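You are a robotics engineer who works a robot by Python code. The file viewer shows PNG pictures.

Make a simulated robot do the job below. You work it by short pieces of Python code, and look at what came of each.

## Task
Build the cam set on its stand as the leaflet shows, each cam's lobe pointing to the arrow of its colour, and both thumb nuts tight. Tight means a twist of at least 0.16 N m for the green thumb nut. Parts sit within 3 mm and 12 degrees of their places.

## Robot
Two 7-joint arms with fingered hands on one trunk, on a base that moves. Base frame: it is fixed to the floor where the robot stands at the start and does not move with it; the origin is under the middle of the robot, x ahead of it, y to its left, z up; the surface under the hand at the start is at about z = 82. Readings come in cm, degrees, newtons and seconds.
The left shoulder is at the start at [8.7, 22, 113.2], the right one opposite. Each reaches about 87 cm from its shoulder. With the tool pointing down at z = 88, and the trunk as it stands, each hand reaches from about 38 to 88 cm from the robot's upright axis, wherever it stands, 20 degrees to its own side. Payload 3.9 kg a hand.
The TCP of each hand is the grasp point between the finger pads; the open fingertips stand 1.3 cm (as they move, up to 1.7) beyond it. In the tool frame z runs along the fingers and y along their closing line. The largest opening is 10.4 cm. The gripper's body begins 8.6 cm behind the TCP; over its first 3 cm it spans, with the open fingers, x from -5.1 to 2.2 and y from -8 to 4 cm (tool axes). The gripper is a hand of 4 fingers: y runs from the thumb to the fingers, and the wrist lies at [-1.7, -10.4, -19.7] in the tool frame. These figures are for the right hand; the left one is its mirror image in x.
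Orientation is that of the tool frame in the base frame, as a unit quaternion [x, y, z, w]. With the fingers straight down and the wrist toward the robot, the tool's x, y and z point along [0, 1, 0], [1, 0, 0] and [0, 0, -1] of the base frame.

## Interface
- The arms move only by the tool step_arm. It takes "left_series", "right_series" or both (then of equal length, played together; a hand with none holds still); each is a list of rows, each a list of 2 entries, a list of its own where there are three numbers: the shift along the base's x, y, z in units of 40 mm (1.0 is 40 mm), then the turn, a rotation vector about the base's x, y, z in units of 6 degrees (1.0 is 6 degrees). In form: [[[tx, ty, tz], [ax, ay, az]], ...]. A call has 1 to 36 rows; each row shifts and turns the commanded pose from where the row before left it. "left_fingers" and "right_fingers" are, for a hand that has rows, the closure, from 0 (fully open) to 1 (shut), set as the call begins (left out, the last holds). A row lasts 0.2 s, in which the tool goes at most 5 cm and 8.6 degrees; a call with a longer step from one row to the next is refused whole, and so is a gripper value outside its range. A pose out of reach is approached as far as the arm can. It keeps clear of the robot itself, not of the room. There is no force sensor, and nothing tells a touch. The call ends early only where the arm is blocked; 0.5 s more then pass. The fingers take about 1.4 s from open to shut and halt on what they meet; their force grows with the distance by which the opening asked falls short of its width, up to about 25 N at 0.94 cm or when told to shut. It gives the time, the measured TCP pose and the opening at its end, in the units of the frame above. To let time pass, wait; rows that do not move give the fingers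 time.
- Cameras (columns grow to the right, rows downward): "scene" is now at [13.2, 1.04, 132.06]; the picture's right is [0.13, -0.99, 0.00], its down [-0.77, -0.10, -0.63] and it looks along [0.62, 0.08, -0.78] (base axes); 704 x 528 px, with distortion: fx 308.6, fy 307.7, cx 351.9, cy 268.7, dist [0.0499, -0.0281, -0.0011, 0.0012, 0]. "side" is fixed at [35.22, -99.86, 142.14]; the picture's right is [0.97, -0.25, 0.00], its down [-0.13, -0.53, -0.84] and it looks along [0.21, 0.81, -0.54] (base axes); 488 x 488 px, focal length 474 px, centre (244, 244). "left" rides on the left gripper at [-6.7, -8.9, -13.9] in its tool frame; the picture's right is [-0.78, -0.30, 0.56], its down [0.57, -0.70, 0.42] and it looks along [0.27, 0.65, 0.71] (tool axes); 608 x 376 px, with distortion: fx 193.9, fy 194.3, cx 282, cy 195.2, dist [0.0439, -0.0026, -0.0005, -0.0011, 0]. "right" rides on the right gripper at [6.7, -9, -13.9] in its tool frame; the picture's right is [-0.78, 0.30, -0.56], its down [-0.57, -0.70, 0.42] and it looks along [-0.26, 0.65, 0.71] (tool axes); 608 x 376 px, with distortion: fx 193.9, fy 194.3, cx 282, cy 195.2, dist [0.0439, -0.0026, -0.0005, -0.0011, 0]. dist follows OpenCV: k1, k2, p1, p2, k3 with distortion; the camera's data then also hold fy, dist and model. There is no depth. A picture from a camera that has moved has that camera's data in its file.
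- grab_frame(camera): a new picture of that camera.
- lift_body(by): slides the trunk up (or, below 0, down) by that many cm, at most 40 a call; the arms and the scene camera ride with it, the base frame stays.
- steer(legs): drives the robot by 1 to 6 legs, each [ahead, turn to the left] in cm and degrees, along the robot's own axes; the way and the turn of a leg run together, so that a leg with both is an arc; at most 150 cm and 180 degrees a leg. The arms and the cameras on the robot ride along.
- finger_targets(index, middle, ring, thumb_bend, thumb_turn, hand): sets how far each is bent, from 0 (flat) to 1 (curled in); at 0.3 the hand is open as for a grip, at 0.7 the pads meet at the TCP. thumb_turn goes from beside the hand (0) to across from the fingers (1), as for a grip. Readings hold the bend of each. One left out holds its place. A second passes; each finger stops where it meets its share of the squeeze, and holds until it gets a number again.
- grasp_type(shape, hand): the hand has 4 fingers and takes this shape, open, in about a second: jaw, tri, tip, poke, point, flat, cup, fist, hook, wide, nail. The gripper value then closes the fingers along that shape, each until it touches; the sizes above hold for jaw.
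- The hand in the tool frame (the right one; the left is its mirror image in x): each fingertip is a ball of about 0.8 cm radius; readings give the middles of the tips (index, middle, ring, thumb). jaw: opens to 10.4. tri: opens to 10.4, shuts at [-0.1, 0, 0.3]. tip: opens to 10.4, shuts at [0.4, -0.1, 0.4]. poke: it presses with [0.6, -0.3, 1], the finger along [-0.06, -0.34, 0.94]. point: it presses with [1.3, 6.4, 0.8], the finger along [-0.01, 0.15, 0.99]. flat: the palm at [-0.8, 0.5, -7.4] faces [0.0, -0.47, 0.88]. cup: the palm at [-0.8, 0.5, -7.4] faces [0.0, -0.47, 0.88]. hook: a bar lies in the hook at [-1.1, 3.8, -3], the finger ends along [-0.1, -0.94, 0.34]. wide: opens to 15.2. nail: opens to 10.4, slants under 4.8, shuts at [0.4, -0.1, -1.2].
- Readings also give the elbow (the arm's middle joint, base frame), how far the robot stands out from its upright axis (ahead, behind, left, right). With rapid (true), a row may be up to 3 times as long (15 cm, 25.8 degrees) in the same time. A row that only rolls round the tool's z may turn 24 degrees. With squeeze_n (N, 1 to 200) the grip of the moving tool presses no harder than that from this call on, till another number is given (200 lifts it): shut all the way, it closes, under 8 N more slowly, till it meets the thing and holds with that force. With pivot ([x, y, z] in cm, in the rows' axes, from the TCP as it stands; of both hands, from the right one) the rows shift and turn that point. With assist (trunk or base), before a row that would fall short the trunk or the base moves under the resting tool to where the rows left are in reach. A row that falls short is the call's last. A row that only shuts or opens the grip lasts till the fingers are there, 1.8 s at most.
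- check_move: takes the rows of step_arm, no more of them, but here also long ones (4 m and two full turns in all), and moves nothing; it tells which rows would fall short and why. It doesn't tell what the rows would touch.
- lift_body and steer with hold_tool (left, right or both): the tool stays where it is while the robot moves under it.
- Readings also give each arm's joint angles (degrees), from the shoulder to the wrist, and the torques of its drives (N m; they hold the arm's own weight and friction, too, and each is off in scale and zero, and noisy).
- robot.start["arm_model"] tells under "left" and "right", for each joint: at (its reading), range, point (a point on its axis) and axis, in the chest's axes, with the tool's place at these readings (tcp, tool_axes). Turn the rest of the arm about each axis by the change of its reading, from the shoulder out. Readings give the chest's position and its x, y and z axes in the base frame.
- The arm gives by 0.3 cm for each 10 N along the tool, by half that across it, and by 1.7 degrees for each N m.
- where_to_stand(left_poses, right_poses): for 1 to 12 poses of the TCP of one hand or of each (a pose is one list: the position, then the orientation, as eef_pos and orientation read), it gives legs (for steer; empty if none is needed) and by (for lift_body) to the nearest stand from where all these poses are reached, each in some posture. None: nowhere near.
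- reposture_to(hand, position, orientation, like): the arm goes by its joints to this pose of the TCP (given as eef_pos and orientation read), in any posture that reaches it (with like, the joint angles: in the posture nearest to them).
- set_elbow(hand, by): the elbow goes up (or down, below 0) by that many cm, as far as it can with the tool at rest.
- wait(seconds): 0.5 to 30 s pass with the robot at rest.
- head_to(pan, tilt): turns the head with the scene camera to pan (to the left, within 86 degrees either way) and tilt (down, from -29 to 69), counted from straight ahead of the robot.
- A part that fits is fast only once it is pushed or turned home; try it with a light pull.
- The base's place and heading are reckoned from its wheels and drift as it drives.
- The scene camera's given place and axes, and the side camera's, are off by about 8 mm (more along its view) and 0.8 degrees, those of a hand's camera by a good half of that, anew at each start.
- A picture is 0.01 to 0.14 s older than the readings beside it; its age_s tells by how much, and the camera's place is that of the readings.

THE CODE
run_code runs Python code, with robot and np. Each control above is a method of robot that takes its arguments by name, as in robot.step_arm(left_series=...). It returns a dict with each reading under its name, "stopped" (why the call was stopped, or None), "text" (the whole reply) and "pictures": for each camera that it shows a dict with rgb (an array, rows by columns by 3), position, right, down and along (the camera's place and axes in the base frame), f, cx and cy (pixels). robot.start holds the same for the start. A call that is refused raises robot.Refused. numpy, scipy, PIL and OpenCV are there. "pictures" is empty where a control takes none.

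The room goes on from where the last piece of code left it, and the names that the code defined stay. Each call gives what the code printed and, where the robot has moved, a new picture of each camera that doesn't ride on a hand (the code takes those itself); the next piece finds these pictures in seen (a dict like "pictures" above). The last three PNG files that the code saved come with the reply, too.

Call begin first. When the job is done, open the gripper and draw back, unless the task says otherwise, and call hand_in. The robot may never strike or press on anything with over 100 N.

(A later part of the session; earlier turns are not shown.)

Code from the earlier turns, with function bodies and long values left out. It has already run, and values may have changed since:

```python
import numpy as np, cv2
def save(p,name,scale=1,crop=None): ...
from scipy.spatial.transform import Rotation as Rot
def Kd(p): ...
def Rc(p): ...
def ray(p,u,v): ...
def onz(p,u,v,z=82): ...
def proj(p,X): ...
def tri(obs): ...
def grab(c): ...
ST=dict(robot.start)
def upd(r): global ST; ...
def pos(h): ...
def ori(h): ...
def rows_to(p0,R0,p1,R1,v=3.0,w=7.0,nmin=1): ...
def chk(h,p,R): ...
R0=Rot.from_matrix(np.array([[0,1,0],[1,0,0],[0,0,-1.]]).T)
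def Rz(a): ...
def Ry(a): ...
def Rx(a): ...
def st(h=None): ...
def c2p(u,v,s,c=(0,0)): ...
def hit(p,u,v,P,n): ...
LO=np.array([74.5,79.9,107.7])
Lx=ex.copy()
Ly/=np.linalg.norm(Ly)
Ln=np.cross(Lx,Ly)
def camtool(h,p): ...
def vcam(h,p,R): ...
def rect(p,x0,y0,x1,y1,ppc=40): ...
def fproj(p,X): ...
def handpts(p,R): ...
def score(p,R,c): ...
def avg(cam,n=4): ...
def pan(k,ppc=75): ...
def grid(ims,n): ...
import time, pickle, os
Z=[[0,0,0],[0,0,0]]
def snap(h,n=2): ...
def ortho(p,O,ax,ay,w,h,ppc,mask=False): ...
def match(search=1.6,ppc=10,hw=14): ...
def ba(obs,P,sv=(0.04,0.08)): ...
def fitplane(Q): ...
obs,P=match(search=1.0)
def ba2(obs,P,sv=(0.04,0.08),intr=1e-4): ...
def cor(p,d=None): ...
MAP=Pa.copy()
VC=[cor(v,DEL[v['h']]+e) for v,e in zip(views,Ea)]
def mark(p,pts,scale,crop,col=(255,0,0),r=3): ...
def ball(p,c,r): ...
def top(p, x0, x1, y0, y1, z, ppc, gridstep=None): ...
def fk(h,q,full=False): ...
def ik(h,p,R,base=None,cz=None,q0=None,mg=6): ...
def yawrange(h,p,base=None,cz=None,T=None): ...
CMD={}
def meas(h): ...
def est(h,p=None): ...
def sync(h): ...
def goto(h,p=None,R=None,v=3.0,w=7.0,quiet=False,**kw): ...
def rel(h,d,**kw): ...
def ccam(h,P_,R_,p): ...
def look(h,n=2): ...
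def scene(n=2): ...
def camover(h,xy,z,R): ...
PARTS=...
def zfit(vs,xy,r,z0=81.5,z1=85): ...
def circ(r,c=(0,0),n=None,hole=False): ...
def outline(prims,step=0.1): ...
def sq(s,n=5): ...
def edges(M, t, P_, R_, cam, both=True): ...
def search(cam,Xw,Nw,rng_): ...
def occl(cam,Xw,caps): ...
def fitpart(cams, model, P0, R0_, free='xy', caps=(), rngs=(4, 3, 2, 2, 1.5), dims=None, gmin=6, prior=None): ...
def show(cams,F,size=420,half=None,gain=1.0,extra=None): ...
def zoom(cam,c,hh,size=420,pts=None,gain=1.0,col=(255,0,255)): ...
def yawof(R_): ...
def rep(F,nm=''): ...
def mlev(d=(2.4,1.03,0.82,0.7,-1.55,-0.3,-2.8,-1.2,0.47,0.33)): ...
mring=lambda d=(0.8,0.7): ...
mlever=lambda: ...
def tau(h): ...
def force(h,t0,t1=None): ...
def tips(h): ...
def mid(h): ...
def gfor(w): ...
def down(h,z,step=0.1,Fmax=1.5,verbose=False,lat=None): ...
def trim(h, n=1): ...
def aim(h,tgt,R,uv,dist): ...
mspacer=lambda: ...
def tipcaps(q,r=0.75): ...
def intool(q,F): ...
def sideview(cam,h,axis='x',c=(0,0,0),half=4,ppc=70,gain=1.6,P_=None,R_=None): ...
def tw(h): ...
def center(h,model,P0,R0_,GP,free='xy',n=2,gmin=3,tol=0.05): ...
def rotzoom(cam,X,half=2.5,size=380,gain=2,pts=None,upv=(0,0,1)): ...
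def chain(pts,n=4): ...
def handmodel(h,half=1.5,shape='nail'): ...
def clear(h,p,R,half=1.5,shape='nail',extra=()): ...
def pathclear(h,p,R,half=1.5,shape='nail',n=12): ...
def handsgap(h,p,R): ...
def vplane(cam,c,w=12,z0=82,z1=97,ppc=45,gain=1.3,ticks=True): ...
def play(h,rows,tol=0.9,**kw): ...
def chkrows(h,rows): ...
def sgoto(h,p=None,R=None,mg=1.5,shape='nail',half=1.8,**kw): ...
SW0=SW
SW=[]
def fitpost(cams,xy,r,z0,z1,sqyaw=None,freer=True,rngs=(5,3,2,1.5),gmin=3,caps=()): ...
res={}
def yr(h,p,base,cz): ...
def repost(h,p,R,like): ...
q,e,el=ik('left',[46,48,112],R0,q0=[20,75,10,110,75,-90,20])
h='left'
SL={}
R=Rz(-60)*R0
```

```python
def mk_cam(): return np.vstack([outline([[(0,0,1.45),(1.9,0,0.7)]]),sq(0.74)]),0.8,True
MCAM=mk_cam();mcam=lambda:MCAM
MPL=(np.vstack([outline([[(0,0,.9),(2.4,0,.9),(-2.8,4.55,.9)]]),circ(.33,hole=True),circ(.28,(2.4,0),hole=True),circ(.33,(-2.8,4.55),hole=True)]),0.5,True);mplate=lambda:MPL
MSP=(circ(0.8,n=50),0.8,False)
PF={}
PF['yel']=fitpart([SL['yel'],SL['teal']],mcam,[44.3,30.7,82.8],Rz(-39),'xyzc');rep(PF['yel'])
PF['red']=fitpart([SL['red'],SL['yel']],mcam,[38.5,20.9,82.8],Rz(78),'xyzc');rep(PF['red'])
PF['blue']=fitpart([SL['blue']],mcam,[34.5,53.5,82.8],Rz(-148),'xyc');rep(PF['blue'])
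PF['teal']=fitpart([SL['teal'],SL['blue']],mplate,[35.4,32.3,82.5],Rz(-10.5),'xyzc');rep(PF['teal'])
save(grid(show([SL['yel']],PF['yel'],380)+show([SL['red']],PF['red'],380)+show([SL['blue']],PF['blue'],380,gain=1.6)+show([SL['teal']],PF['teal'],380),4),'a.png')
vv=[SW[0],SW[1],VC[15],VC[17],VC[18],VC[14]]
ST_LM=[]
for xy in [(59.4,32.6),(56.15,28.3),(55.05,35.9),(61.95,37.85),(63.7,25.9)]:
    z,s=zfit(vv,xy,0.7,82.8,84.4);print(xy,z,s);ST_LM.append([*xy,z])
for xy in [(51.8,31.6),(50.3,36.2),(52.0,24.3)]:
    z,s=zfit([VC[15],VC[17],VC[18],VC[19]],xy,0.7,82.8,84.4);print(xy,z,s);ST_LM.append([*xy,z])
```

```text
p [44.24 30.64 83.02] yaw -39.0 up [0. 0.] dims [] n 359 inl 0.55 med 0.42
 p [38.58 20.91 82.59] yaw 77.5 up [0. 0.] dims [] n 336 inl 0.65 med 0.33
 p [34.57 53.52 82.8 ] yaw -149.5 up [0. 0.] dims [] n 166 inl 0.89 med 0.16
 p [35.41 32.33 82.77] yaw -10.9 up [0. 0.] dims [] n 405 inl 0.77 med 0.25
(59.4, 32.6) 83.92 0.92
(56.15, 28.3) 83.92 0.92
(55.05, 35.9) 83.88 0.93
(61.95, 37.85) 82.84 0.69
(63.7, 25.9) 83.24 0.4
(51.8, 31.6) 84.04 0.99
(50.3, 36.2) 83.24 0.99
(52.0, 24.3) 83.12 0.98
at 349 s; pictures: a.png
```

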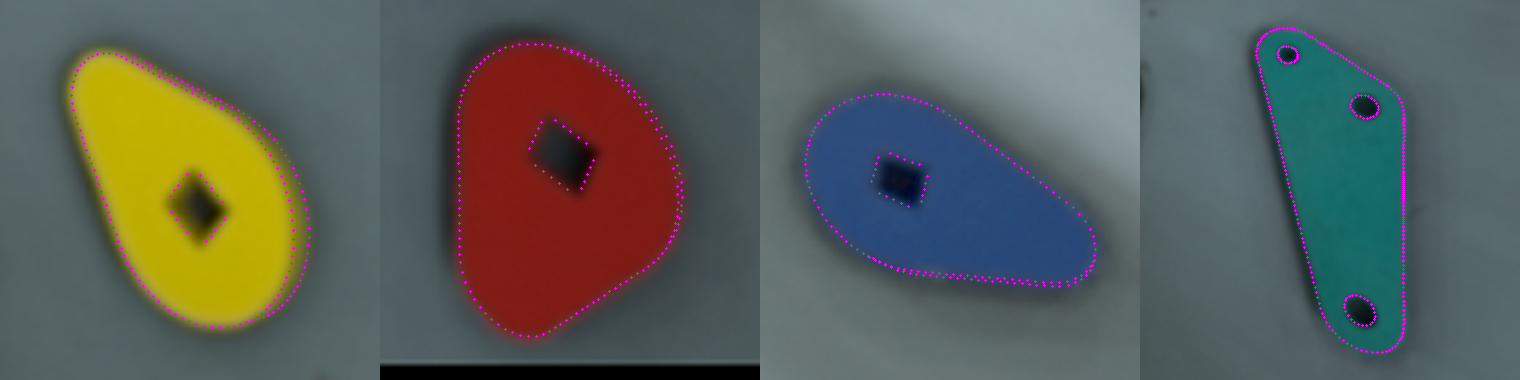

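```python
def patch(cam,X,ax,ay,hw,ppc=10):
    g=np.arange(-hw,hw+1)/ppc;P=X+g[None,:,None]*ax+g[:,None,None]*ay;uv=fproj(cam,P.reshape(-1,3)).reshape(len(g),len(g),2).astype(np.float32)
    if 'sm' not in cam: cam['sm']=cv2.GaussianBlur(cam['rgb'].astype(np.float32),(0,0),0.5)
    return cv2.GaussianBlur(cv2.remap(cam['sm'],uv[...,0],uv[...,1],cv2.INTER_CUBIC),(0,0),1.2),uv
MASK={}
for hh,poly in [('left',[[0,175],[90,190],[225,140],[300,195],[310,270],[245,295],[190,270],[110,376],[0,376]]),('right',[[608,185],[470,200],[340,145],[270,200],[260,280],[330,295],[380,270],[440,376],[608,376]])]:
    m=np.ones((376,608),np.uint8);cv2.fillPoly(m,[np.array(poly)],0);MASK[hh]=m
def visible(cam,uv):
    H,W=cam['rgb'].shape[:2];u=uv.reshape(-1,2)
    if u[:,0].min()<3 or u[:,1].min()<4 or u[:,0].max()>W-4 or u[:,1].max()>H-4: return False
    return cam['h'] not in MASK or MASK[cam['h']][u[:,1].astype(int),u[:,0].astype(int)].min()>0
LM=[]
UX,UY=np.array([0,-1.,0]),np.array([-1.,0,0])
cnt=np.bincount(obs[:,1].astype(int))
for j,X in enumerate(MAP):
    leaf=abs((P[j]-LO)@Ln)<0.01
    if not leaf and (X[2]<83.05 or cnt[j]<6): continue
    if leaf and abs((X-LO)@Ln)>0.8: continue
    ax,ay=(Lx,Ly) if leaf else (UX,UY);best=None
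    for o in obs[obs[:,1]==j]:
        v=VC[int(o[0])]
        if np.linalg.norm(fproj(v,X)[0]-o[2:])>0.15: continue
        T,uv=patch(v,X,ax,ay,13)
        if not visible(v,uv): continue
        s=np.linalg.svd(np.array([uv[13,14]-uv[13,13],uv[14,13]-uv[13,13]]))[1][1]
        if best is None or s>best[0]: best=(s,T)
    if best: LM.append((X,ax,ay,best[1]))
print(len(LM))
def refine(cam,search=0.6,sp=0.06,sr=0.08,verbose=False,LMs=None):
    s=int(search*10);D=[]
    for X,ax,ay,T in (LMs or LM):
        d=X-cam['position'];L=np.linalg.norm(d)
        if d@cam['along']<0.4*L or abs(d@np.cross(ax,ay))<0.3*L or L>110: continue
        u,v=fproj(cam,X)[0];H,W=cam['rgb'].shape[:2]
        if not(0<u<W and 0<v<H): continue
        hw=T.shape[0]//2;I,uv=patch(cam,X,ax,ay,hw+s)
        if not visible(cam,uv[s:-s,s:-s]): continue
        c=cv2.matchTemplate(I,T,cv2.TM_CCOEFF_NORMED);_,m,_,(a,b)=cv2.minMaxLoc(c)
        if m<0.88 or min(a,b)==0 or max(a,b)==2*s: continue
        da=0.5*(c[b,a-1]-c[b,a+1])/(c[b,a-1]-2*m+c[b,a+1]); db=0.5*(c[b-1,a]-c[b+1,a])/(c[b-1,a]-2*m+c[b+1,a])
        D.append([*X,*fproj(cam,X+ax*(a+da-s)/10+ay*(b+db-s)/10)[0]])
    if len(D)<5:
        if verbose: print('refine: few',len(D))
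        q=dict(cam);q['nlm']=len(D);q['dx']=np.zeros(6);return q
    D=np.array(D);M=Rc(cam)
    def mk(x):
        q=dict(cam);q['position']=cam['position']+x[:3];q['right'],q['down'],q['along']=(Rot.from_rotvec(x[3:],degrees=True).as_matrix()@M).T;return q
    f=lambda x:(fproj(mk(x),D[:,:3])-D[:,3:]).ravel()/0.25
    x=np.zeros(6)
    for it in range(8):
        r=f(x);J=np.array([(f(x+e*1e-4)-r)/1e-4 for e in np.eye(6)]).T;e=np.linalg.norm(r.reshape(-1,2),axis=1);k=max(1,np.median(e)*1.5);w=np.repeat(1/(1+(e/k)**2),2)
        Pm=np.diag([1/sp**2]*3+[1/sr**2]*3);x=x-np.linalg.solve(J.T@(w[:,None]*J)+Pm,J.T@(w*r)+Pm@x)
    q=mk(x);q['nlm']=len(D);q['dx']=x;q['D']=D
    if 'tp' in cam:
        dR=Rot.from_rotvec(x[3:],degrees=True);q['tp']=q['position']+dR.apply(cam['tp']-cam['position']);q['tR']=dR*cam['tR']
    if verbose: print('refine',cam['h'],len(D),x.round(2),'med px %.2f'%(np.median(e)*.25))
    return q
t0=time.time();SWr=[refine(v,verbose=True) for v in SW+SW0[:2]];print(time.time()-t0)
cams=SWr+[VC[i] for i in (5,14,15,17,18,19)]
for nm,xy,r,z0,z1,sy in [('shaft',(55.6,32.15),0.35,86,92.8,8),('sstub',(55.6,32.15),0.28,93.7,94.6,None),('piv',(59,28.05),0.48,86,92.8,None),('pstub',(59,28.05),0.28,93.7,94.6,None),('guide',(61.38,28.38),0.23,86,93.8,None)]:
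    res[nm]=fitpost(cams,xy,r,z0,z1,sy,rngs=(3,2,1.5,1.5));print(nm,[round(v,3) for v in res[nm][0]])
Fb=fitpart(cams,lambda d:(circ(d[0],n=60),d[1],True),[55.6,32.15,84.7],Rz(0),'xyz',dims=(1.3,0.8),rngs=(3,2,1.5));rep(Fb,'bearing')
Fp=fitpart(cams,lambda d:(circ(d[0],n=60),d[1],True),[59.0,28.05,84.7],Rz(0),'xyz',dims=(0.85,0.8),rngs=(3,2,1.5));rep(Fp,'bush')
```

```text
146
refine left 31 [-0.03  0.08 -0.05  0.07  0.04 -0.01] med px 0.15
refine left 68 [ 0.03 -0.01 -0.03  0.06 -0.03  0.03] med px 0.08
refine left 22 [-0.04  0.01  0.01  0.05 -0.   -0.01] med px 0.15
refine left 25 [-0.06 -0.02 -0.02 -0.03  0.01  0.04] med px 0.11
refine left 70 [-0.03  0.02 -0.08 -0.04  0.02 -0.01] med px 0.10
refine left 85 [-0.02  0.05  0.02  0.12  0.04  0.05] med px 0.09
refine left 94 [-0.02  0.01 -0.1   0.03  0.09  0.01] med px 0.09
refine left 101 [-0.04  0.02 -0.03  0.02  0.01  0.05] med px 0.09
2.7567028999328613
shaft [np.float64(55.602), np.float64(32.17), np.float64(0.349)]
sstub [np.float64(55.626), np.float64(32.191), np.float64(0.275)]
piv [np.float64(59.04), np.float64(28.04), np.float64(0.492)]
pstub [np.float64(59.05), np.float64(28.037), np.float64(0.287)]
guide [np.float64(61.422), np.float64(28.378), np.float64(0.238)]
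bearing p [55.6  32.19 84.58] yaw 0.0 up [0. 0.] dims [1.3  0.63] n 902 inl 0.78 med 0.23
bush p [59.04 28.05 84.52] yaw 0.0 up [0. 0.] dims [0.89 0.56] n 906 inl 0.75 med 0.24
at 349 s; pictures: none, as the robot has not moved
```

```python
POSTS=dict(shaft=[55.605,32.18,95.0,.5],piv=[59.04,28.04,95.0,.5],guide=[61.42,28.38,94.2,.25]);HEAD=8.1
def RT(psi,tilt=-3): return Rz(psi)*R0*Rx(tilt)
def GPt(h): return np.array([0.45 if h=='right' else -0.45,-0.15,-1.3])
def skew(h,w): return np.degrees(np.arctan2(0.8,w+1.4))*(1 if h=='right' else -1)   # pinch heading minus tool heading
def hover(h,model,P0,yaw,loc,psi,w,free='xyc',gmin=4,shape='nail',GP=None,z1=84.5,z2=82.5,op=0.9,tilt=-3,relang=None,mg=1.0):
    GP=GPt(h) if GP is None else np.array(GP);loc=np.array([*loc,0.]);R=RT(psi,tilt);Rp=Rz(yaw);P0=np.array(P0,float)
    tgt=lambda z:np.r_[(P0+Rp.apply(loc)-R.apply(GP))[:2],z]
    play(h,[Z],g=gfor(w+op),squeeze_n=200)
    sgoto(h,tgt(z1),R,shape=shape,mg=mg,v=2)
    q=look(h);F=fitpart([q],model,P0,Rp,free,caps=tipcaps(q),gmin=gmin,rngs=(6,4,3,2,1.5));P0=F['p'];Rp=F['R'];rep(F,'hover')
    if relang is not None: psi=psi+((yawof(Rp)+relang-skew(h,w)-psi+180)%360-180);R=RT(psi,tilt);print('psi',round(psi,1))
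    if F['inl']<0.6: save(show([q],F,500,gain=1.7)[0],'a.png');raise RuntimeError('poor fit')
    goto(h,tgt(z2),R,v=0.7)
    for i in range(3):
        q=look(h);F=fitpart([q],model,P0,Rp,free,caps=tipcaps(q),gmin=gmin,rngs=(3,2,1.5));P0=F['p'];Rp=F['R']
        e=(P0+Rp.apply(loc)-q['tp']-q['tR'].apply(GP))*[1,1,0]
        if np.linalg.norm(e)<0.06 or i==2: break
        rel(h,e)
    rep(F,'centred %s'%e.round(2));return q,F
def pinch(h,zlow=81.3,sq=5,lift=0.9):
    t0=tau(h);z=CMD[h][0][2];rel(h,[0,0,min(0,zlow+0.45-z)],v=0.35,quiet=True);F1=force(h,t0)
    if F1[2]>4: rel(h,[0,0,1]);raise RuntimeError('early touch %s'%F1)
    rel(h,[0,0,zlow-CMD[h][0][2]],v=0.15,quiet=True);print('touch',force(h,t0).round(1),'z',est(h)[0][2].round(2));q0=look(h)
    play(h,[Z],g=1,squeeze_n=sq);upd(robot.wait(seconds=0.7));w1=tw(h);q1=look(h)
    rel(h,[0,0,lift],v=0.8,quiet=True);upd(robot.wait(seconds=1.5));q2=look(h);print('tip gap',w1,tw(h));return q0,q1,q2
def inhand(q,model,F,qprev,free='xyzabc',cams=(),gmin=4,prior=None):
    dR=q['tR']*qprev['tR'].inv();P0=q['tp']+dR.apply(F['p']-qprev['tp'])
    G=fitpart([q]+list(cams),model,P0,dR*F['R'],free,caps=tipcaps(q),gmin=gmin,rngs=(4,3,2,1.5),prior=prior)
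    G['tpos']=q['tR'].inv().apply(G['p']-q['tp']);G['tR']=q['tR'].inv()*G['R'];return G
h='left'
sgoto(h,[46,6,88],RT(-32))
q,F=hover(h,mlever,[45.2,2.3,82.8],48,(0,0),-30,2.1,relang=-90)
save(show([q],F,600,gain=1.5)[0],'a.png');st(h)
```

```text
hover p [45.22  2.53 82.8 ] yaw 51.4 up [0. 0.] dims [] n 226 inl 0.81 med 0.24
psi -25.8
centred [-0.03 -0.02 -0.  ] p [45.23  2.52 82.8 ] yaw 51.4 up [0. 0.] dims [] n 244 inl 0.82 med 0.23
left [45.7   2.83 82.5 ] [0.85 0.53 0.01 0.02] w 2.97 q [25.5, 44.1, -54.9, 133.3, 16.3, -76.7, 50.8] elb [20.72, 39.64, 93.05]
base [-0.32, 0.23, 0.2] chest [0.04, 0.12, 112.14] t 354.1
at 354 s; pictures: scene, side, a.png
```

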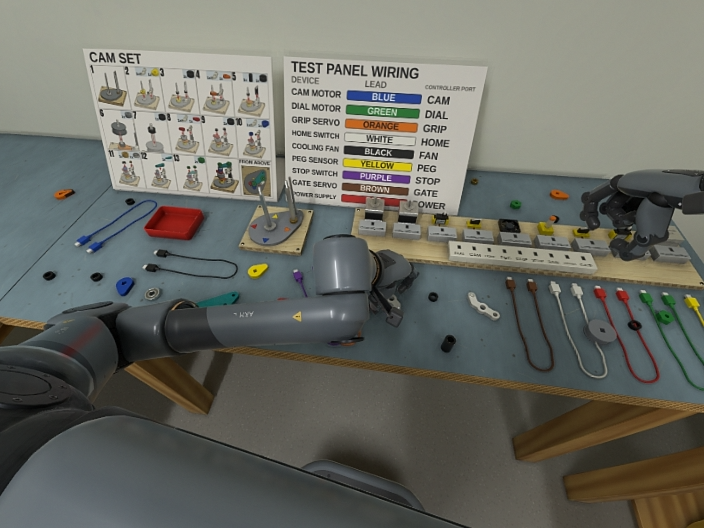

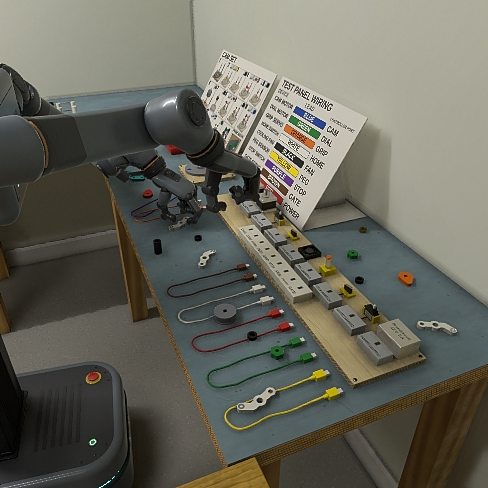

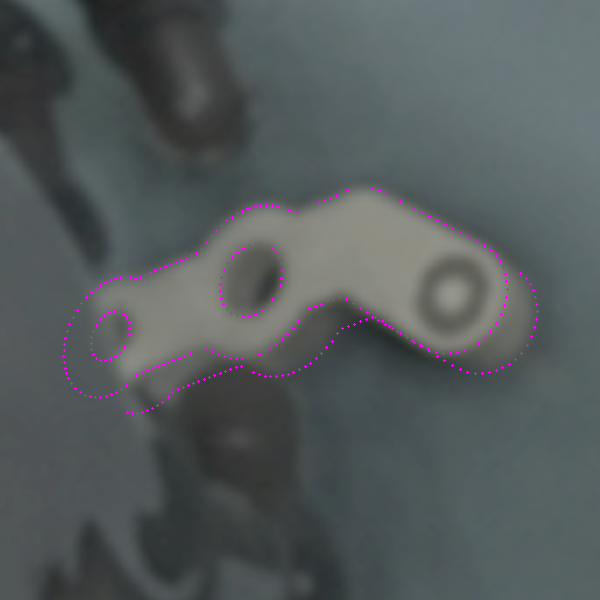

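```python
def tipcaps(q,r=0.78):
    T=q['tips'];s=1 if q['h']=='right' else -1
    L=[(T[0],r-.05),(T[3],r+.05)]
    if T[3][2]<-0.5: L+=[(T[3]+[0,-1,-.25],.85),(T[3]+[0,-2.2,-.6],1.0),(T[0]+[.1*s,1,-.1],.75),(T[0]+[.2*s,2,-.2],.8)]
    else: L+=[(T[3]+[0,-.6,-1],.85),(T[3]+[0,-1.1,-1.9],1.0),(T[0]+[.1*s,.6,-.8],.75)]
    L+=[(np.array([0,y,z]),rr) for y,z,rr in [(-4.4,-4,1.1),(-4.5,-5.3,1.3),(-4.1,-6.5,1.5),(-3.6,-7.8,1.6),(-3.2,-9,1.6)]]
    return [(q['tp']+q['tR'].apply(c),rr) for c,rr in L]
q0,q1,q2=pinch(h)
G=inhand(q2,mlever,F,q0,'xyzabc',prior=[.5,.5,.5,.5,.5,.1]);rep(G);print(G['tpos'])
save(grid([zoom(x,(292,228),40,480,gain=1.5) for x in(q0,q1)]+show([q2],G,480,40,1.5),3),'a.png')
```

```text
touch [0.9 0.8 4.2] z 81.65
tip gap 3.01 3.12
 p [45.42  2.68 82.95] yaw 52.0 up [-0.06  0.02] dims [] n 173 inl 0.89 med 0.20
[-0.22 -0.1  -0.81]
at 361 s; pictures: scene, side, a.png
```

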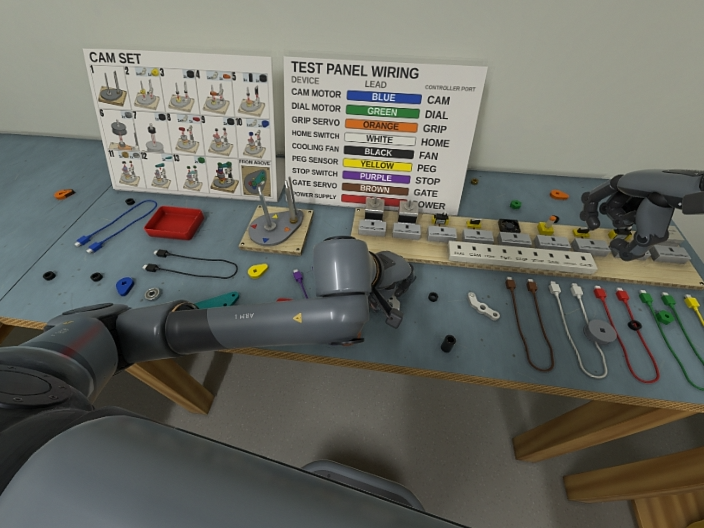

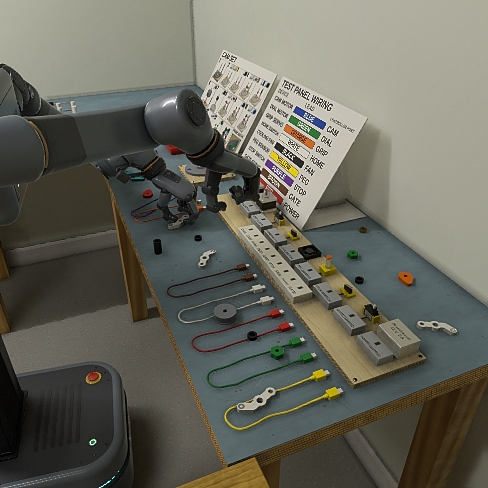

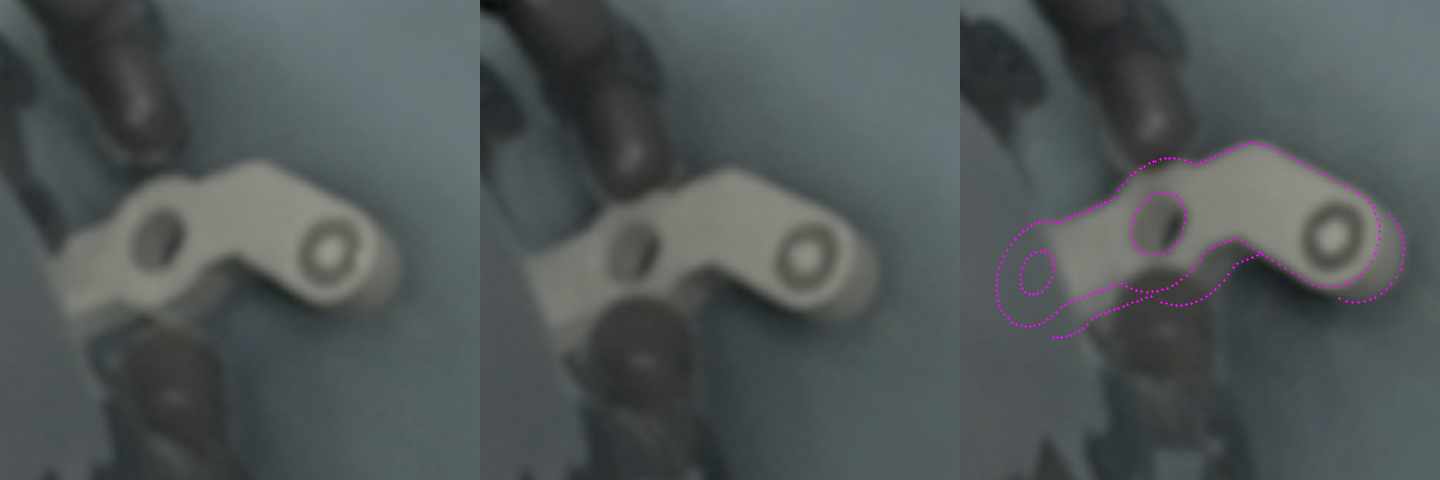

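```python
rel(h,[0,0,1.0],v=0.8)
c=G['p']+[0,0,1]
for y,pi,uv,d in [(45,-35,(80,230),19),(20,-35,(80,230),19),(0,-35,(70,230),20)]:
    Rr_=Rz(y)*Ry(pi)*R0;pr=aim('right',c,Rr_,uv,d);print(pr,vcam('right',pr,Rr_)['position'],clear('right',pr,Rr_),handsgap('right',pr,Rr_),chk('right',pr,Rr_)[:100])
```

```text
[55.86 -4.17 90.64] [ 40.23 -10.26  96.86] {'leaf': 18.28, 'shaft': 32.5, 'piv': 28.44, 'guide': 29.37, 'low': 89.03} 5.741101615188532 every row is in reach
right fingertips at the last pose, as now bent (base frame): [[55.9, -2.9, 92.
[51.98 -7.94 90.64] [35.25 -6.86 96.86] {'leaf': 21.9, 'shaft': 36.86, 'piv': 33.09, 'guide': 34.16, 'low': 89.03} 4.01139968383089 every row is in reach
right fingertips at the last pose, as now bent (base frame): [[52.6, -6.8, 92.
[ 47.53 -10.19  91.4 ] [32.17 -3.45 97.62] {'leaf': 26.06, 'shaft': 40.24, 'piv': 36.82, 'guide': 38.09, 'low': 89.8} 0.7328485000186147 every row is in reach
right fingertips at the last pose, as now bent (base frame): [[48.5, -9.3, 93.
at 361 s; pictures: scene, side
```

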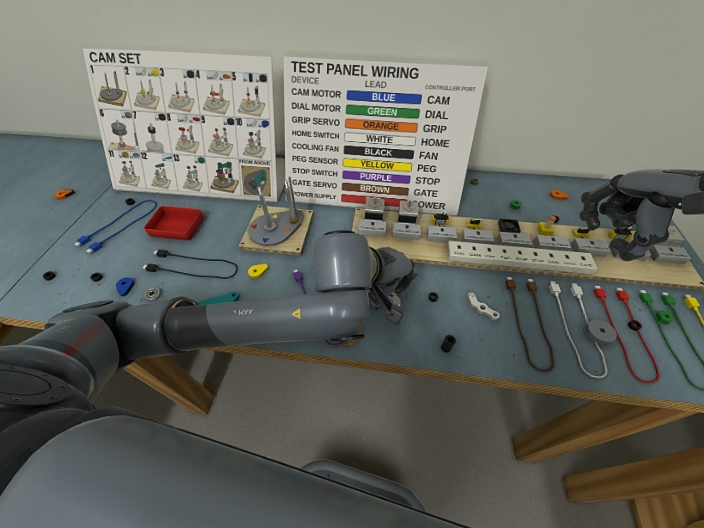

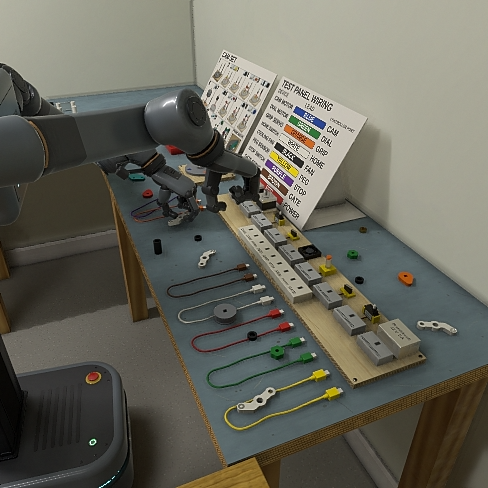

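```python
Rr_=Rz(45)*Ry(-35)*R0;pr=aim('right',c,Rr_,(80,230),19)
sgoto('right',pr,Rr_,v=2);st('right')
o=look('right',3);q=look('left',3)
G2=inhand(q,mlever,G,q2,'xyzabc',cams=[o],prior=[.1,.1,.1,.1,.1,.1]);rep(G2);print(G2['tpos'],q['tips'][[0,3]],q['tp'])
X,N=edges(G2['M'],G2['t'],G2['p'],G2['R'],o);Xw=G2['p']+G2['R'].apply(X)
save(grid(show([q],G2,500,40,1.5)+[rotzoom(o,c,5,500),rotzoom(o,c,5,500,pts=Xw)],3),'a.png')
```

```text
right [55.91 -4.08 90.77] [0.36 0.88 0.28 0.12] w 2.61 q [40.5, 69.4, -65.0, 119.2, -12.5, -14.0, 82.5] elb [22.03, -46.61, 105.28]
base [-0.32, 0.23, 0.2] chest [-0.02, -0.05, 112.15] t 364.2
 p [45.15  2.6  84.36] yaw 51.7 up [0.02 0.01] dims [] n 373 inl 0.74 med 0.24
[-0.38 -0.32 -1.19] [[-0.74  1.13 -1.19]
 [-0.03 -1.69 -1.3 ]] [45.66  2.78 83.18]
at 364 s; pictures: scene, side, a.png
```

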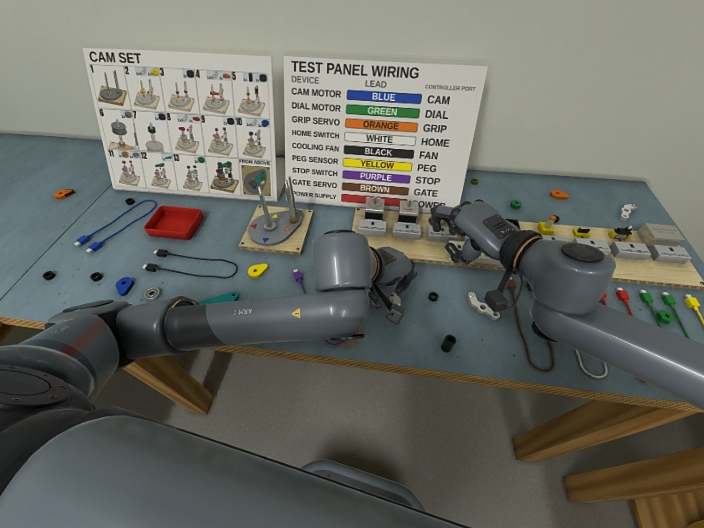

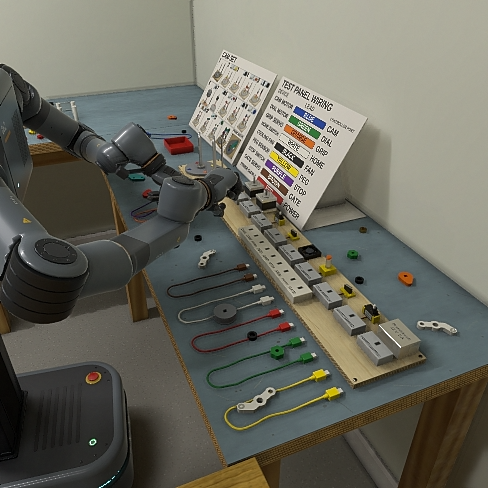

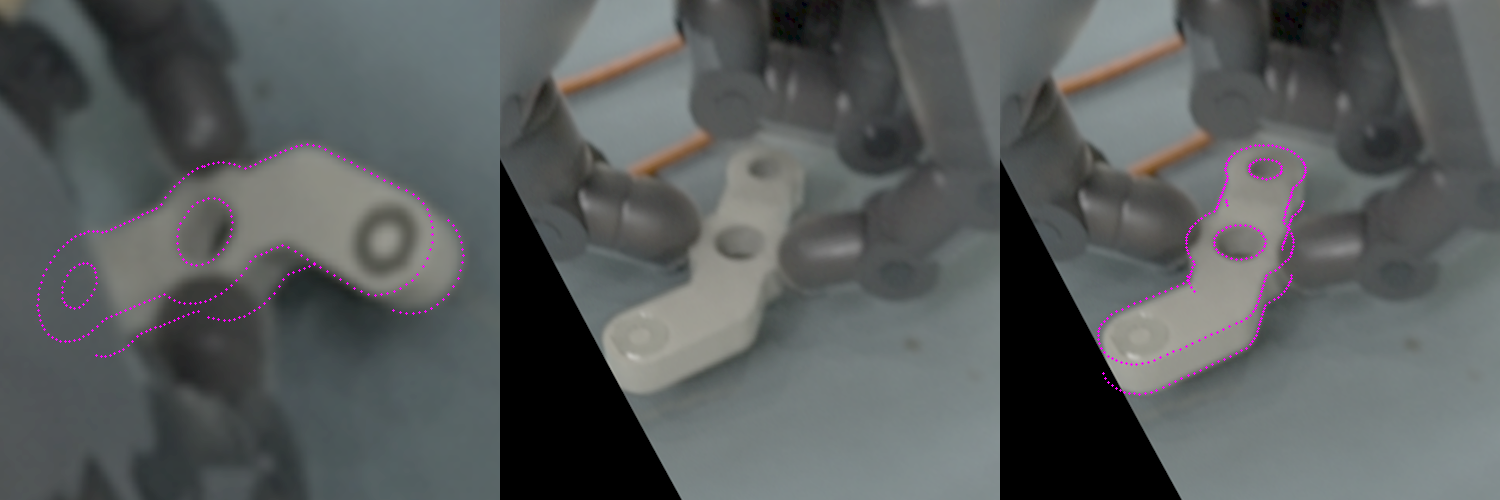

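```python
def toolfor(G,p,R): Rt=R*G['tR'].inv(); return np.array(p)-Rt.apply(G['tpos']),Rt
PIV=np.array([59.04,28.04,0]);SH=np.array([55.605,32.18,0]);UP=np.array([0,0,1.])
pt,Rt=toolfor(G2,PIV+96.8*UP,Rz(HEAD));print(pt,(Rt*R0.inv()).as_euler('ZYX',degrees=True))
for z in (96,94,93.3,93,92.6): print(z,clear('left',*toolfor(G2,PIV+z*UP,Rz(HEAD))))
rel('left',[0,0,4],v=1.5)
sgoto('left',[47,16,96],Rt,v=1.5,w=5);sgoto('left',pt+[-6,-3,2],Rt,v=1.5);sgoto('left',pt,Rt,v=1,mg=0.5);print(tw('left'));st('left')
tg=PIV+[0,0,94.5]
for y,pi,uv,d in [(45,-35,(90,170),18),(45,-35,(90,170),21),(25,-35,(90,170),19),(60,-35,(90,170),20)]:
    Rr_=Rz(y)*Ry(pi)*R0;pr=aim('right',tg,Rr_,uv,d);print(pr,vcam('right',pr,Rr_)['position'],clear('right',pr,Rr_),handsgap('right',pr,Rr_),chk('right',pr,Rr_)[:100])
```

```text
[59.55 27.82 95.64] [-69.55  -3.41   1.02]
96 {'leaf': 11.16, 'shaft': 1.71, 'piv': 0.69, 'guide': 2.48, 'low': 95.28}
94 {'leaf': 10.12, 'shaft': 1.05, 'piv': 0.13, 'guide': 1.06, 'low': 93.28}
93.3 {'leaf': 9.75, 'shaft': 0.88, 'piv': 0.13, 'guide': 0.46, 'low': 92.58}
93 {'leaf': 9.6, 'shaft': 0.87, 'piv': 0.13, 'guide': 0.24, 'low': 92.28}
92.6 {'leaf': 9.39, 'shaft': 0.76, 'piv': 0.13, 'guide': 0.01, 'low': 91.88}
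3.09
left [59.48 27.81 95.65] [0.98 0.18 0.02 0.03] w 1.38 q [37.8, 61.8, -15.0, 95.5, 97.8, -82.7, -40.9] elb [23.56, 45.27, 104.53]
base [-0.32, 0.23, 0.2] chest [-0.04, 0.05, 112.28] t 371.9
[69.98 19.45 97.57] [ 54.35  13.35 103.79] {'leaf': 6.65, 'shaft': 17.78, 'piv': 12.72, 'guide': 11.79, 'low': 95.96} 5.64520363656542 every row is in reach
right fingertips at the last pose, as now bent (base frame): [[70.0, 20.9, 99.
[69.2  17.   99.12] [ 53.57  10.91 105.34] {'leaf': 8.47, 'shaft': 19.29, 'piv': 14.25, 'guide': 13.71, 'low': 97.51} 6.848595279522819 every row is in reach
right fingertips at the last pose, as now bent (base frame): [[69.2, 18.4, 101
[65.86 15.55 98.09] [ 49.09  15.16 104.31] {'leaf': 10.88, 'shaft': 18.25, 'piv': 13.18, 'guide': 13.09, 'low': 96.48} 6.805428636474166 every row is in reach
right fingertips at the last pose, as now bent (base frame): [[66.3, 16.9, 100
[71.75 20.86 98.6 ] [ 58.23  10.93 104.82] {'leaf': 5.04, 'shaft': 18.5, 'piv': 13.69, 'guide': 12.6, 'low': 97.0} 6.138303877982898 every row is in reach
right fingertips at the last pose, as now bent (base frame): [[71.4, 22.2, 100
at 372 s; pictures: scene, side
```

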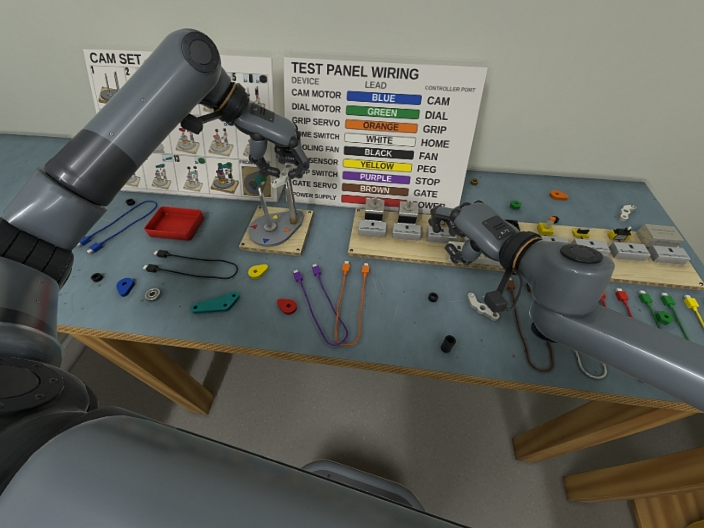

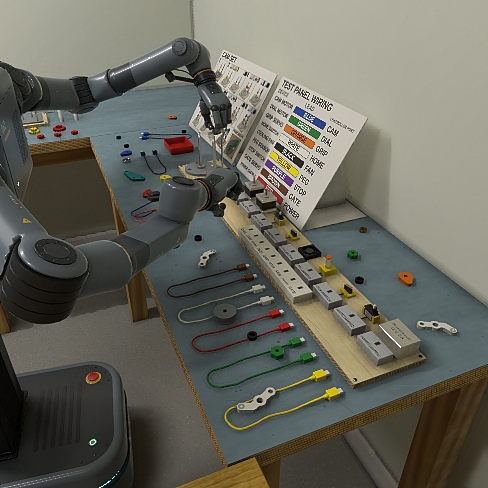

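```python
Rr_=Rz(12)*Ry(-35)*R0;pr=aim('right',tg,Rr_,(90,150),19);print(pr,vcam('right',pr,Rr_)['position'])
sgoto('right',pr+[-3,-6,3],Rr_,v=2);sgoto('right',pr,Rr_,v=2);st('right')
def other(h): return 'left' if h=='right' else 'right'
def postpts():
    o=[]
    for k,(x,y,z,r) in POSTS.items(): o+=[[x,y,zz] for zz in np.arange(z,z-2.6,-0.25)]
    return np.array(o)
def postcaps(zmin=84.6): return [(np.array([x,y,zz]),(0.35 if zz>93.3 or k=='guide' else 0.55)) for k,(x,y,z,r) in POSTS.items() for zz in np.arange(z-.2,90,-0.4)]
def measure(h,model,G,free='xyzabc',gmin=4,prior=(.1,.1,.1,.3,.3,.1),pic=True,half=3.5,obs=True):
    q=refine(look(h,3));cams=[q]
    if obs: cams.append(refine(look(other(h),3)))
    P0=q['tp']+q['tR'].apply(G['tpos']);Rp=q['tR']*G['tR']
    N=fitpart(cams,model,P0,Rp,free,caps=tipcaps(q)+postcaps(),gmin=gmin,rngs=(4,3,2,1.5),prior=prior[:len(free)] if len(prior)!=len(free) else prior)
    N['tpos']=q['tR'].inv().apply(N['p']-q['tp']);N['tR']=q['tR'].inv()*N['R'];N['q']=q;N['cams']=cams
    rep(N,'lm%s'%[c['nlm'] for c in cams]);print('   tpos',N['tpos'],'cmd err',q['tp']-CMD[h][0],'gap',tw(h))
    if pic:
        ims=[]
        for cam in cams:
            X,_=edges(N['M'],N['t'],N['p'],N['R'],cam);Xw=np.vstack([N['p']+N['R'].apply(X),postpts()]);ims+=[rotzoom(cam,N['p']-UP*.6,half,380,1.6),rotzoom(cam,N['p']-UP*.6,half,380,1.6,pts=Xw)]
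        save(grid(ims,len(ims)),'a.png')
    return N
N=measure('left',mlever,G2,half=4.5)
```

```text
[62.7  13.59 96.99] [ 46.27  16.99 103.21]
right [62.72 13.63 96.93] [0.6  0.74 0.23 0.19] w 2.61 q [67.4, 24.5, -74.3, 98.1, -1.7, -73.3, 87.1] elb [35.82, -25.86, 103.72]
base [-0.32, 0.23, 0.2] chest [0.05, -0.09, 112.15] t 375.3
lm[8, 43] p [59.11 28.08 96.54] yaw 7.1 up [-0.03  0.07] dims [] n 347 inl 0.73 med 0.27
   tpos [-0.28 -0.27 -0.99] cmd err [-0.03  0.06 -0.06] gap 3.17
at 375 s; pictures: scene, side, a.png
```

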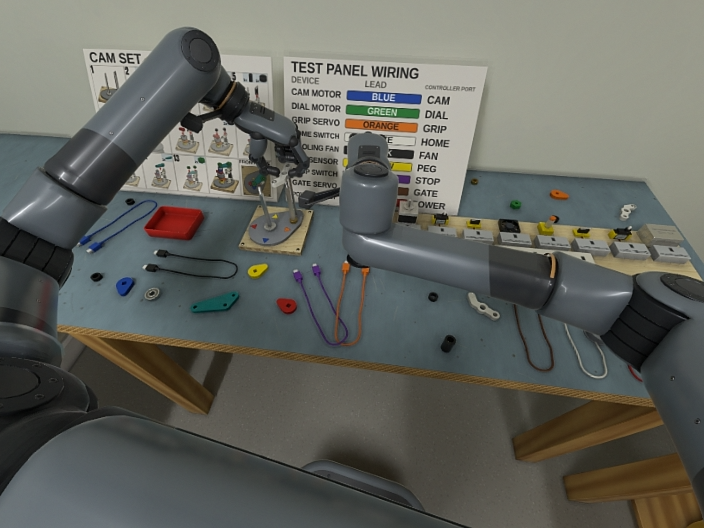

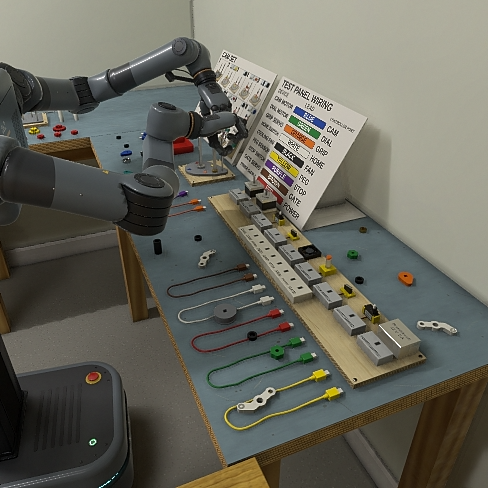

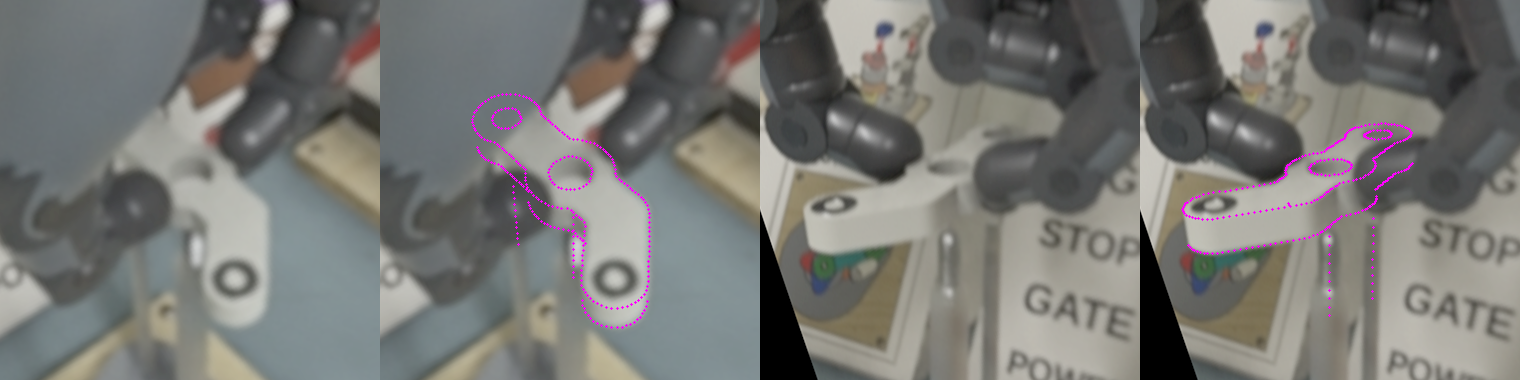

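```python
def align(h,N,p,R,tiltgain=1.0,v=0.5):
    q=N['q'];dR=R*N['R'].inv();rv=dR.as_rotvec();rv[:2]*=tiltgain;dR=Rot.from_rotvec(rv)
    pt=np.array(p)+dR.apply(q['tp']-N['p']);goto(h,CMD[h][0]+pt-q['tp'],dR*CMD[h][1],v=v,w=3,quiet=True)
def slip(h,N,model):
    # shift of the part in the own picture, as cm across the view
    q=look(h,1);P0=q['tp']+q['tR'].apply(N['tpos']);F=fitpart([q],model,P0,q['tR']*N['tR'],'xy',caps=tipcaps(q)+postcaps(),gmin=4,rngs=(3,2,1.5))
    return np.linalg.norm(F['p']-P0),F['inl'],q
def lower(h,N,model,z0,z1,step=0.25,Fmax=3.5,smax=0.13,verbose=True):
    z=z0;t0=None
    while z>z1+1e-3:
        d=min(step,z-z1);rel(h,[0,0,-d],quiet=True);z-=d
        if t0 is None: t0=tau(h)
        Fo=force(h,t0);s,inl,q=slip(h,N,model)
        if verbose: print('%.2f'%z,Fo.round(1),'slip %.2f inl %.2f'%(s,inl))
        if Fo[2]>Fmax or s>smax: return False,z
    return True,z
align('left',N,PIV+96.1*UP,Rz(HEAD),0.8)
N=measure('left',mlever,N,half=4.5)
```

```text
lm[5, 40] p [59.09 28.1  96.05] yaw 8.7 up [-0.    0.02] dims [] n 348 inl 0.72 med 0.27
   tpos [-0.26 -0.27 -0.95] cmd err [-0.    0.11 -0.08] gap 3.17
at 376 s; pictures: scene, side, a.png
```

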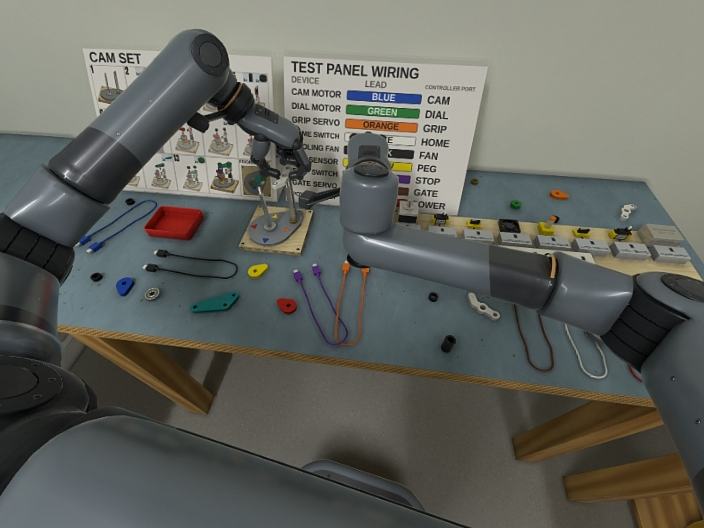

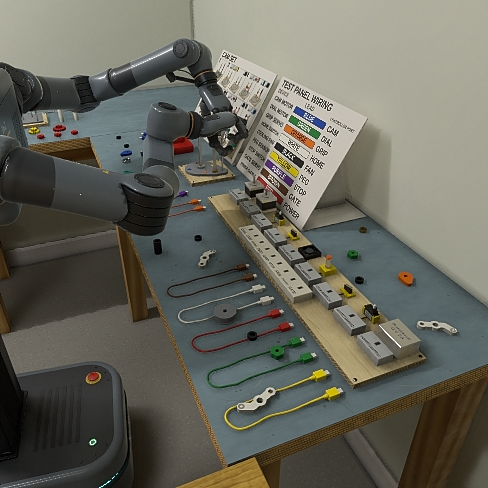

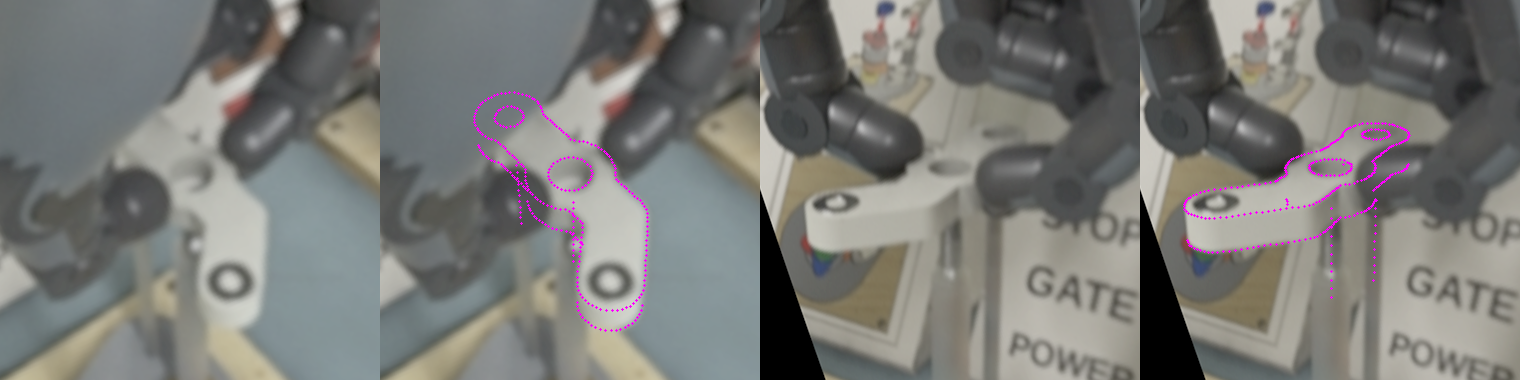

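```python
align('left',N,PIV+95.9*UP,Rz(HEAD),0.5)
print(lower('left',N,mlever,95.9,94.4,0.3))
N2=measure('left',mlever,N,half=4.5)
```

```text
95.60 [0. 0. 0.] slip 0.13 inl 0.55
(False, 95.60000000000001)
lm[8, 41] p [59.03 27.95 95.71] yaw 8.9 up [ 0.01 -0.07] dims [] n 370 inl 0.75 med 0.24
   tpos [-0.3 -0.2 -1. ] cmd err [-0.01  0.1  -0.01] gap 3.12
at 378 s; pictures: scene, side, a.png
```

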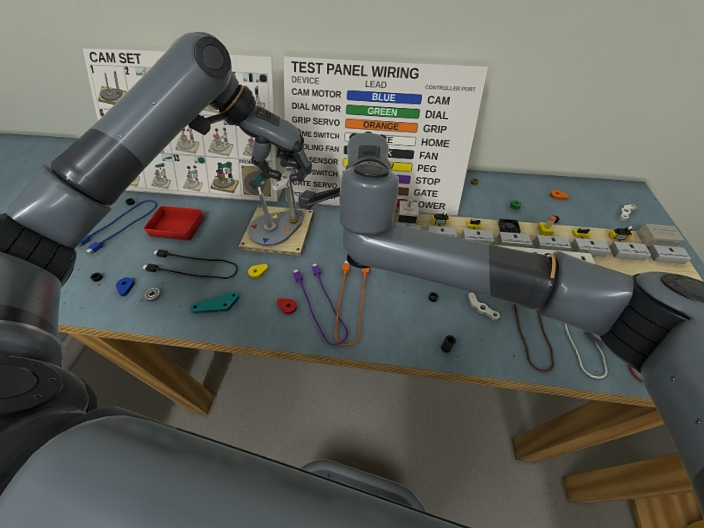

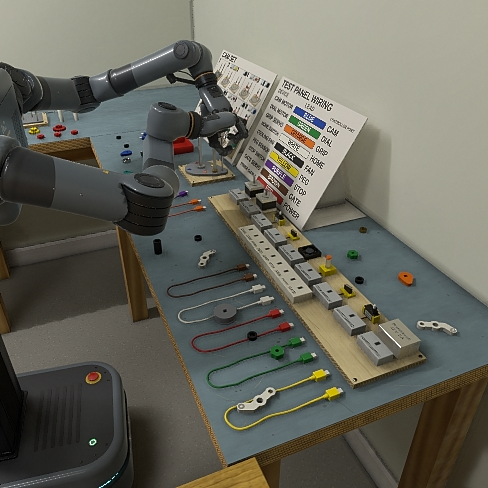

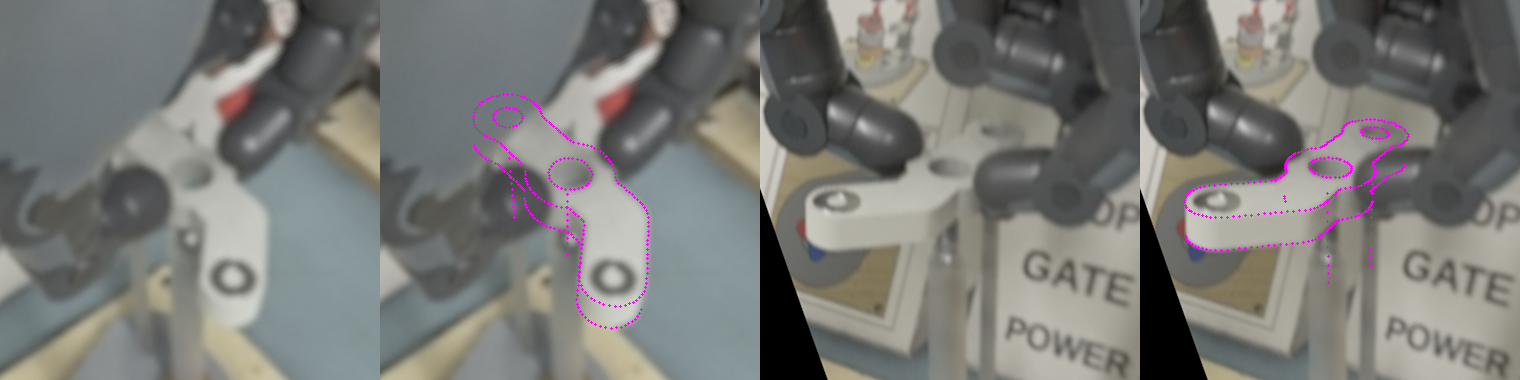

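```python
align('left',N2,PIV+95.7*UP,Rz(HEAD),0.4)
print(lower('left',N2,mlever,95.7,94.2,0.3,smax=0.22))
N3=measure('left',mlever,N2,half=4.5)
```

```text
95.40 [0. 0. 0.] slip 0.01 inl 0.78
95.10 [-0.8 -0.3  0.7] slip 0.02 inl 0.72
94.80 [-0.5  0.   0.3] slip 0.01 inl 0.74
94.50 [0.2 0.2 0. ] slip 0.03 inl 0.72
94.20 [-0.2 -0.1  0.3] slip 0.03 inl 0.77
(True, 94.20000000000002)
lm[6, 43] p [59.01 28.02 94.19] yaw 7.8 up [ 0.01 -0.05] dims [] n 320 inl 0.72 med 0.29
   tpos [-0.29 -0.2  -1.03] cmd err [-0.05  0.09 -0.05] gap 3.12
at 381 s; pictures: scene, side, a.png
```

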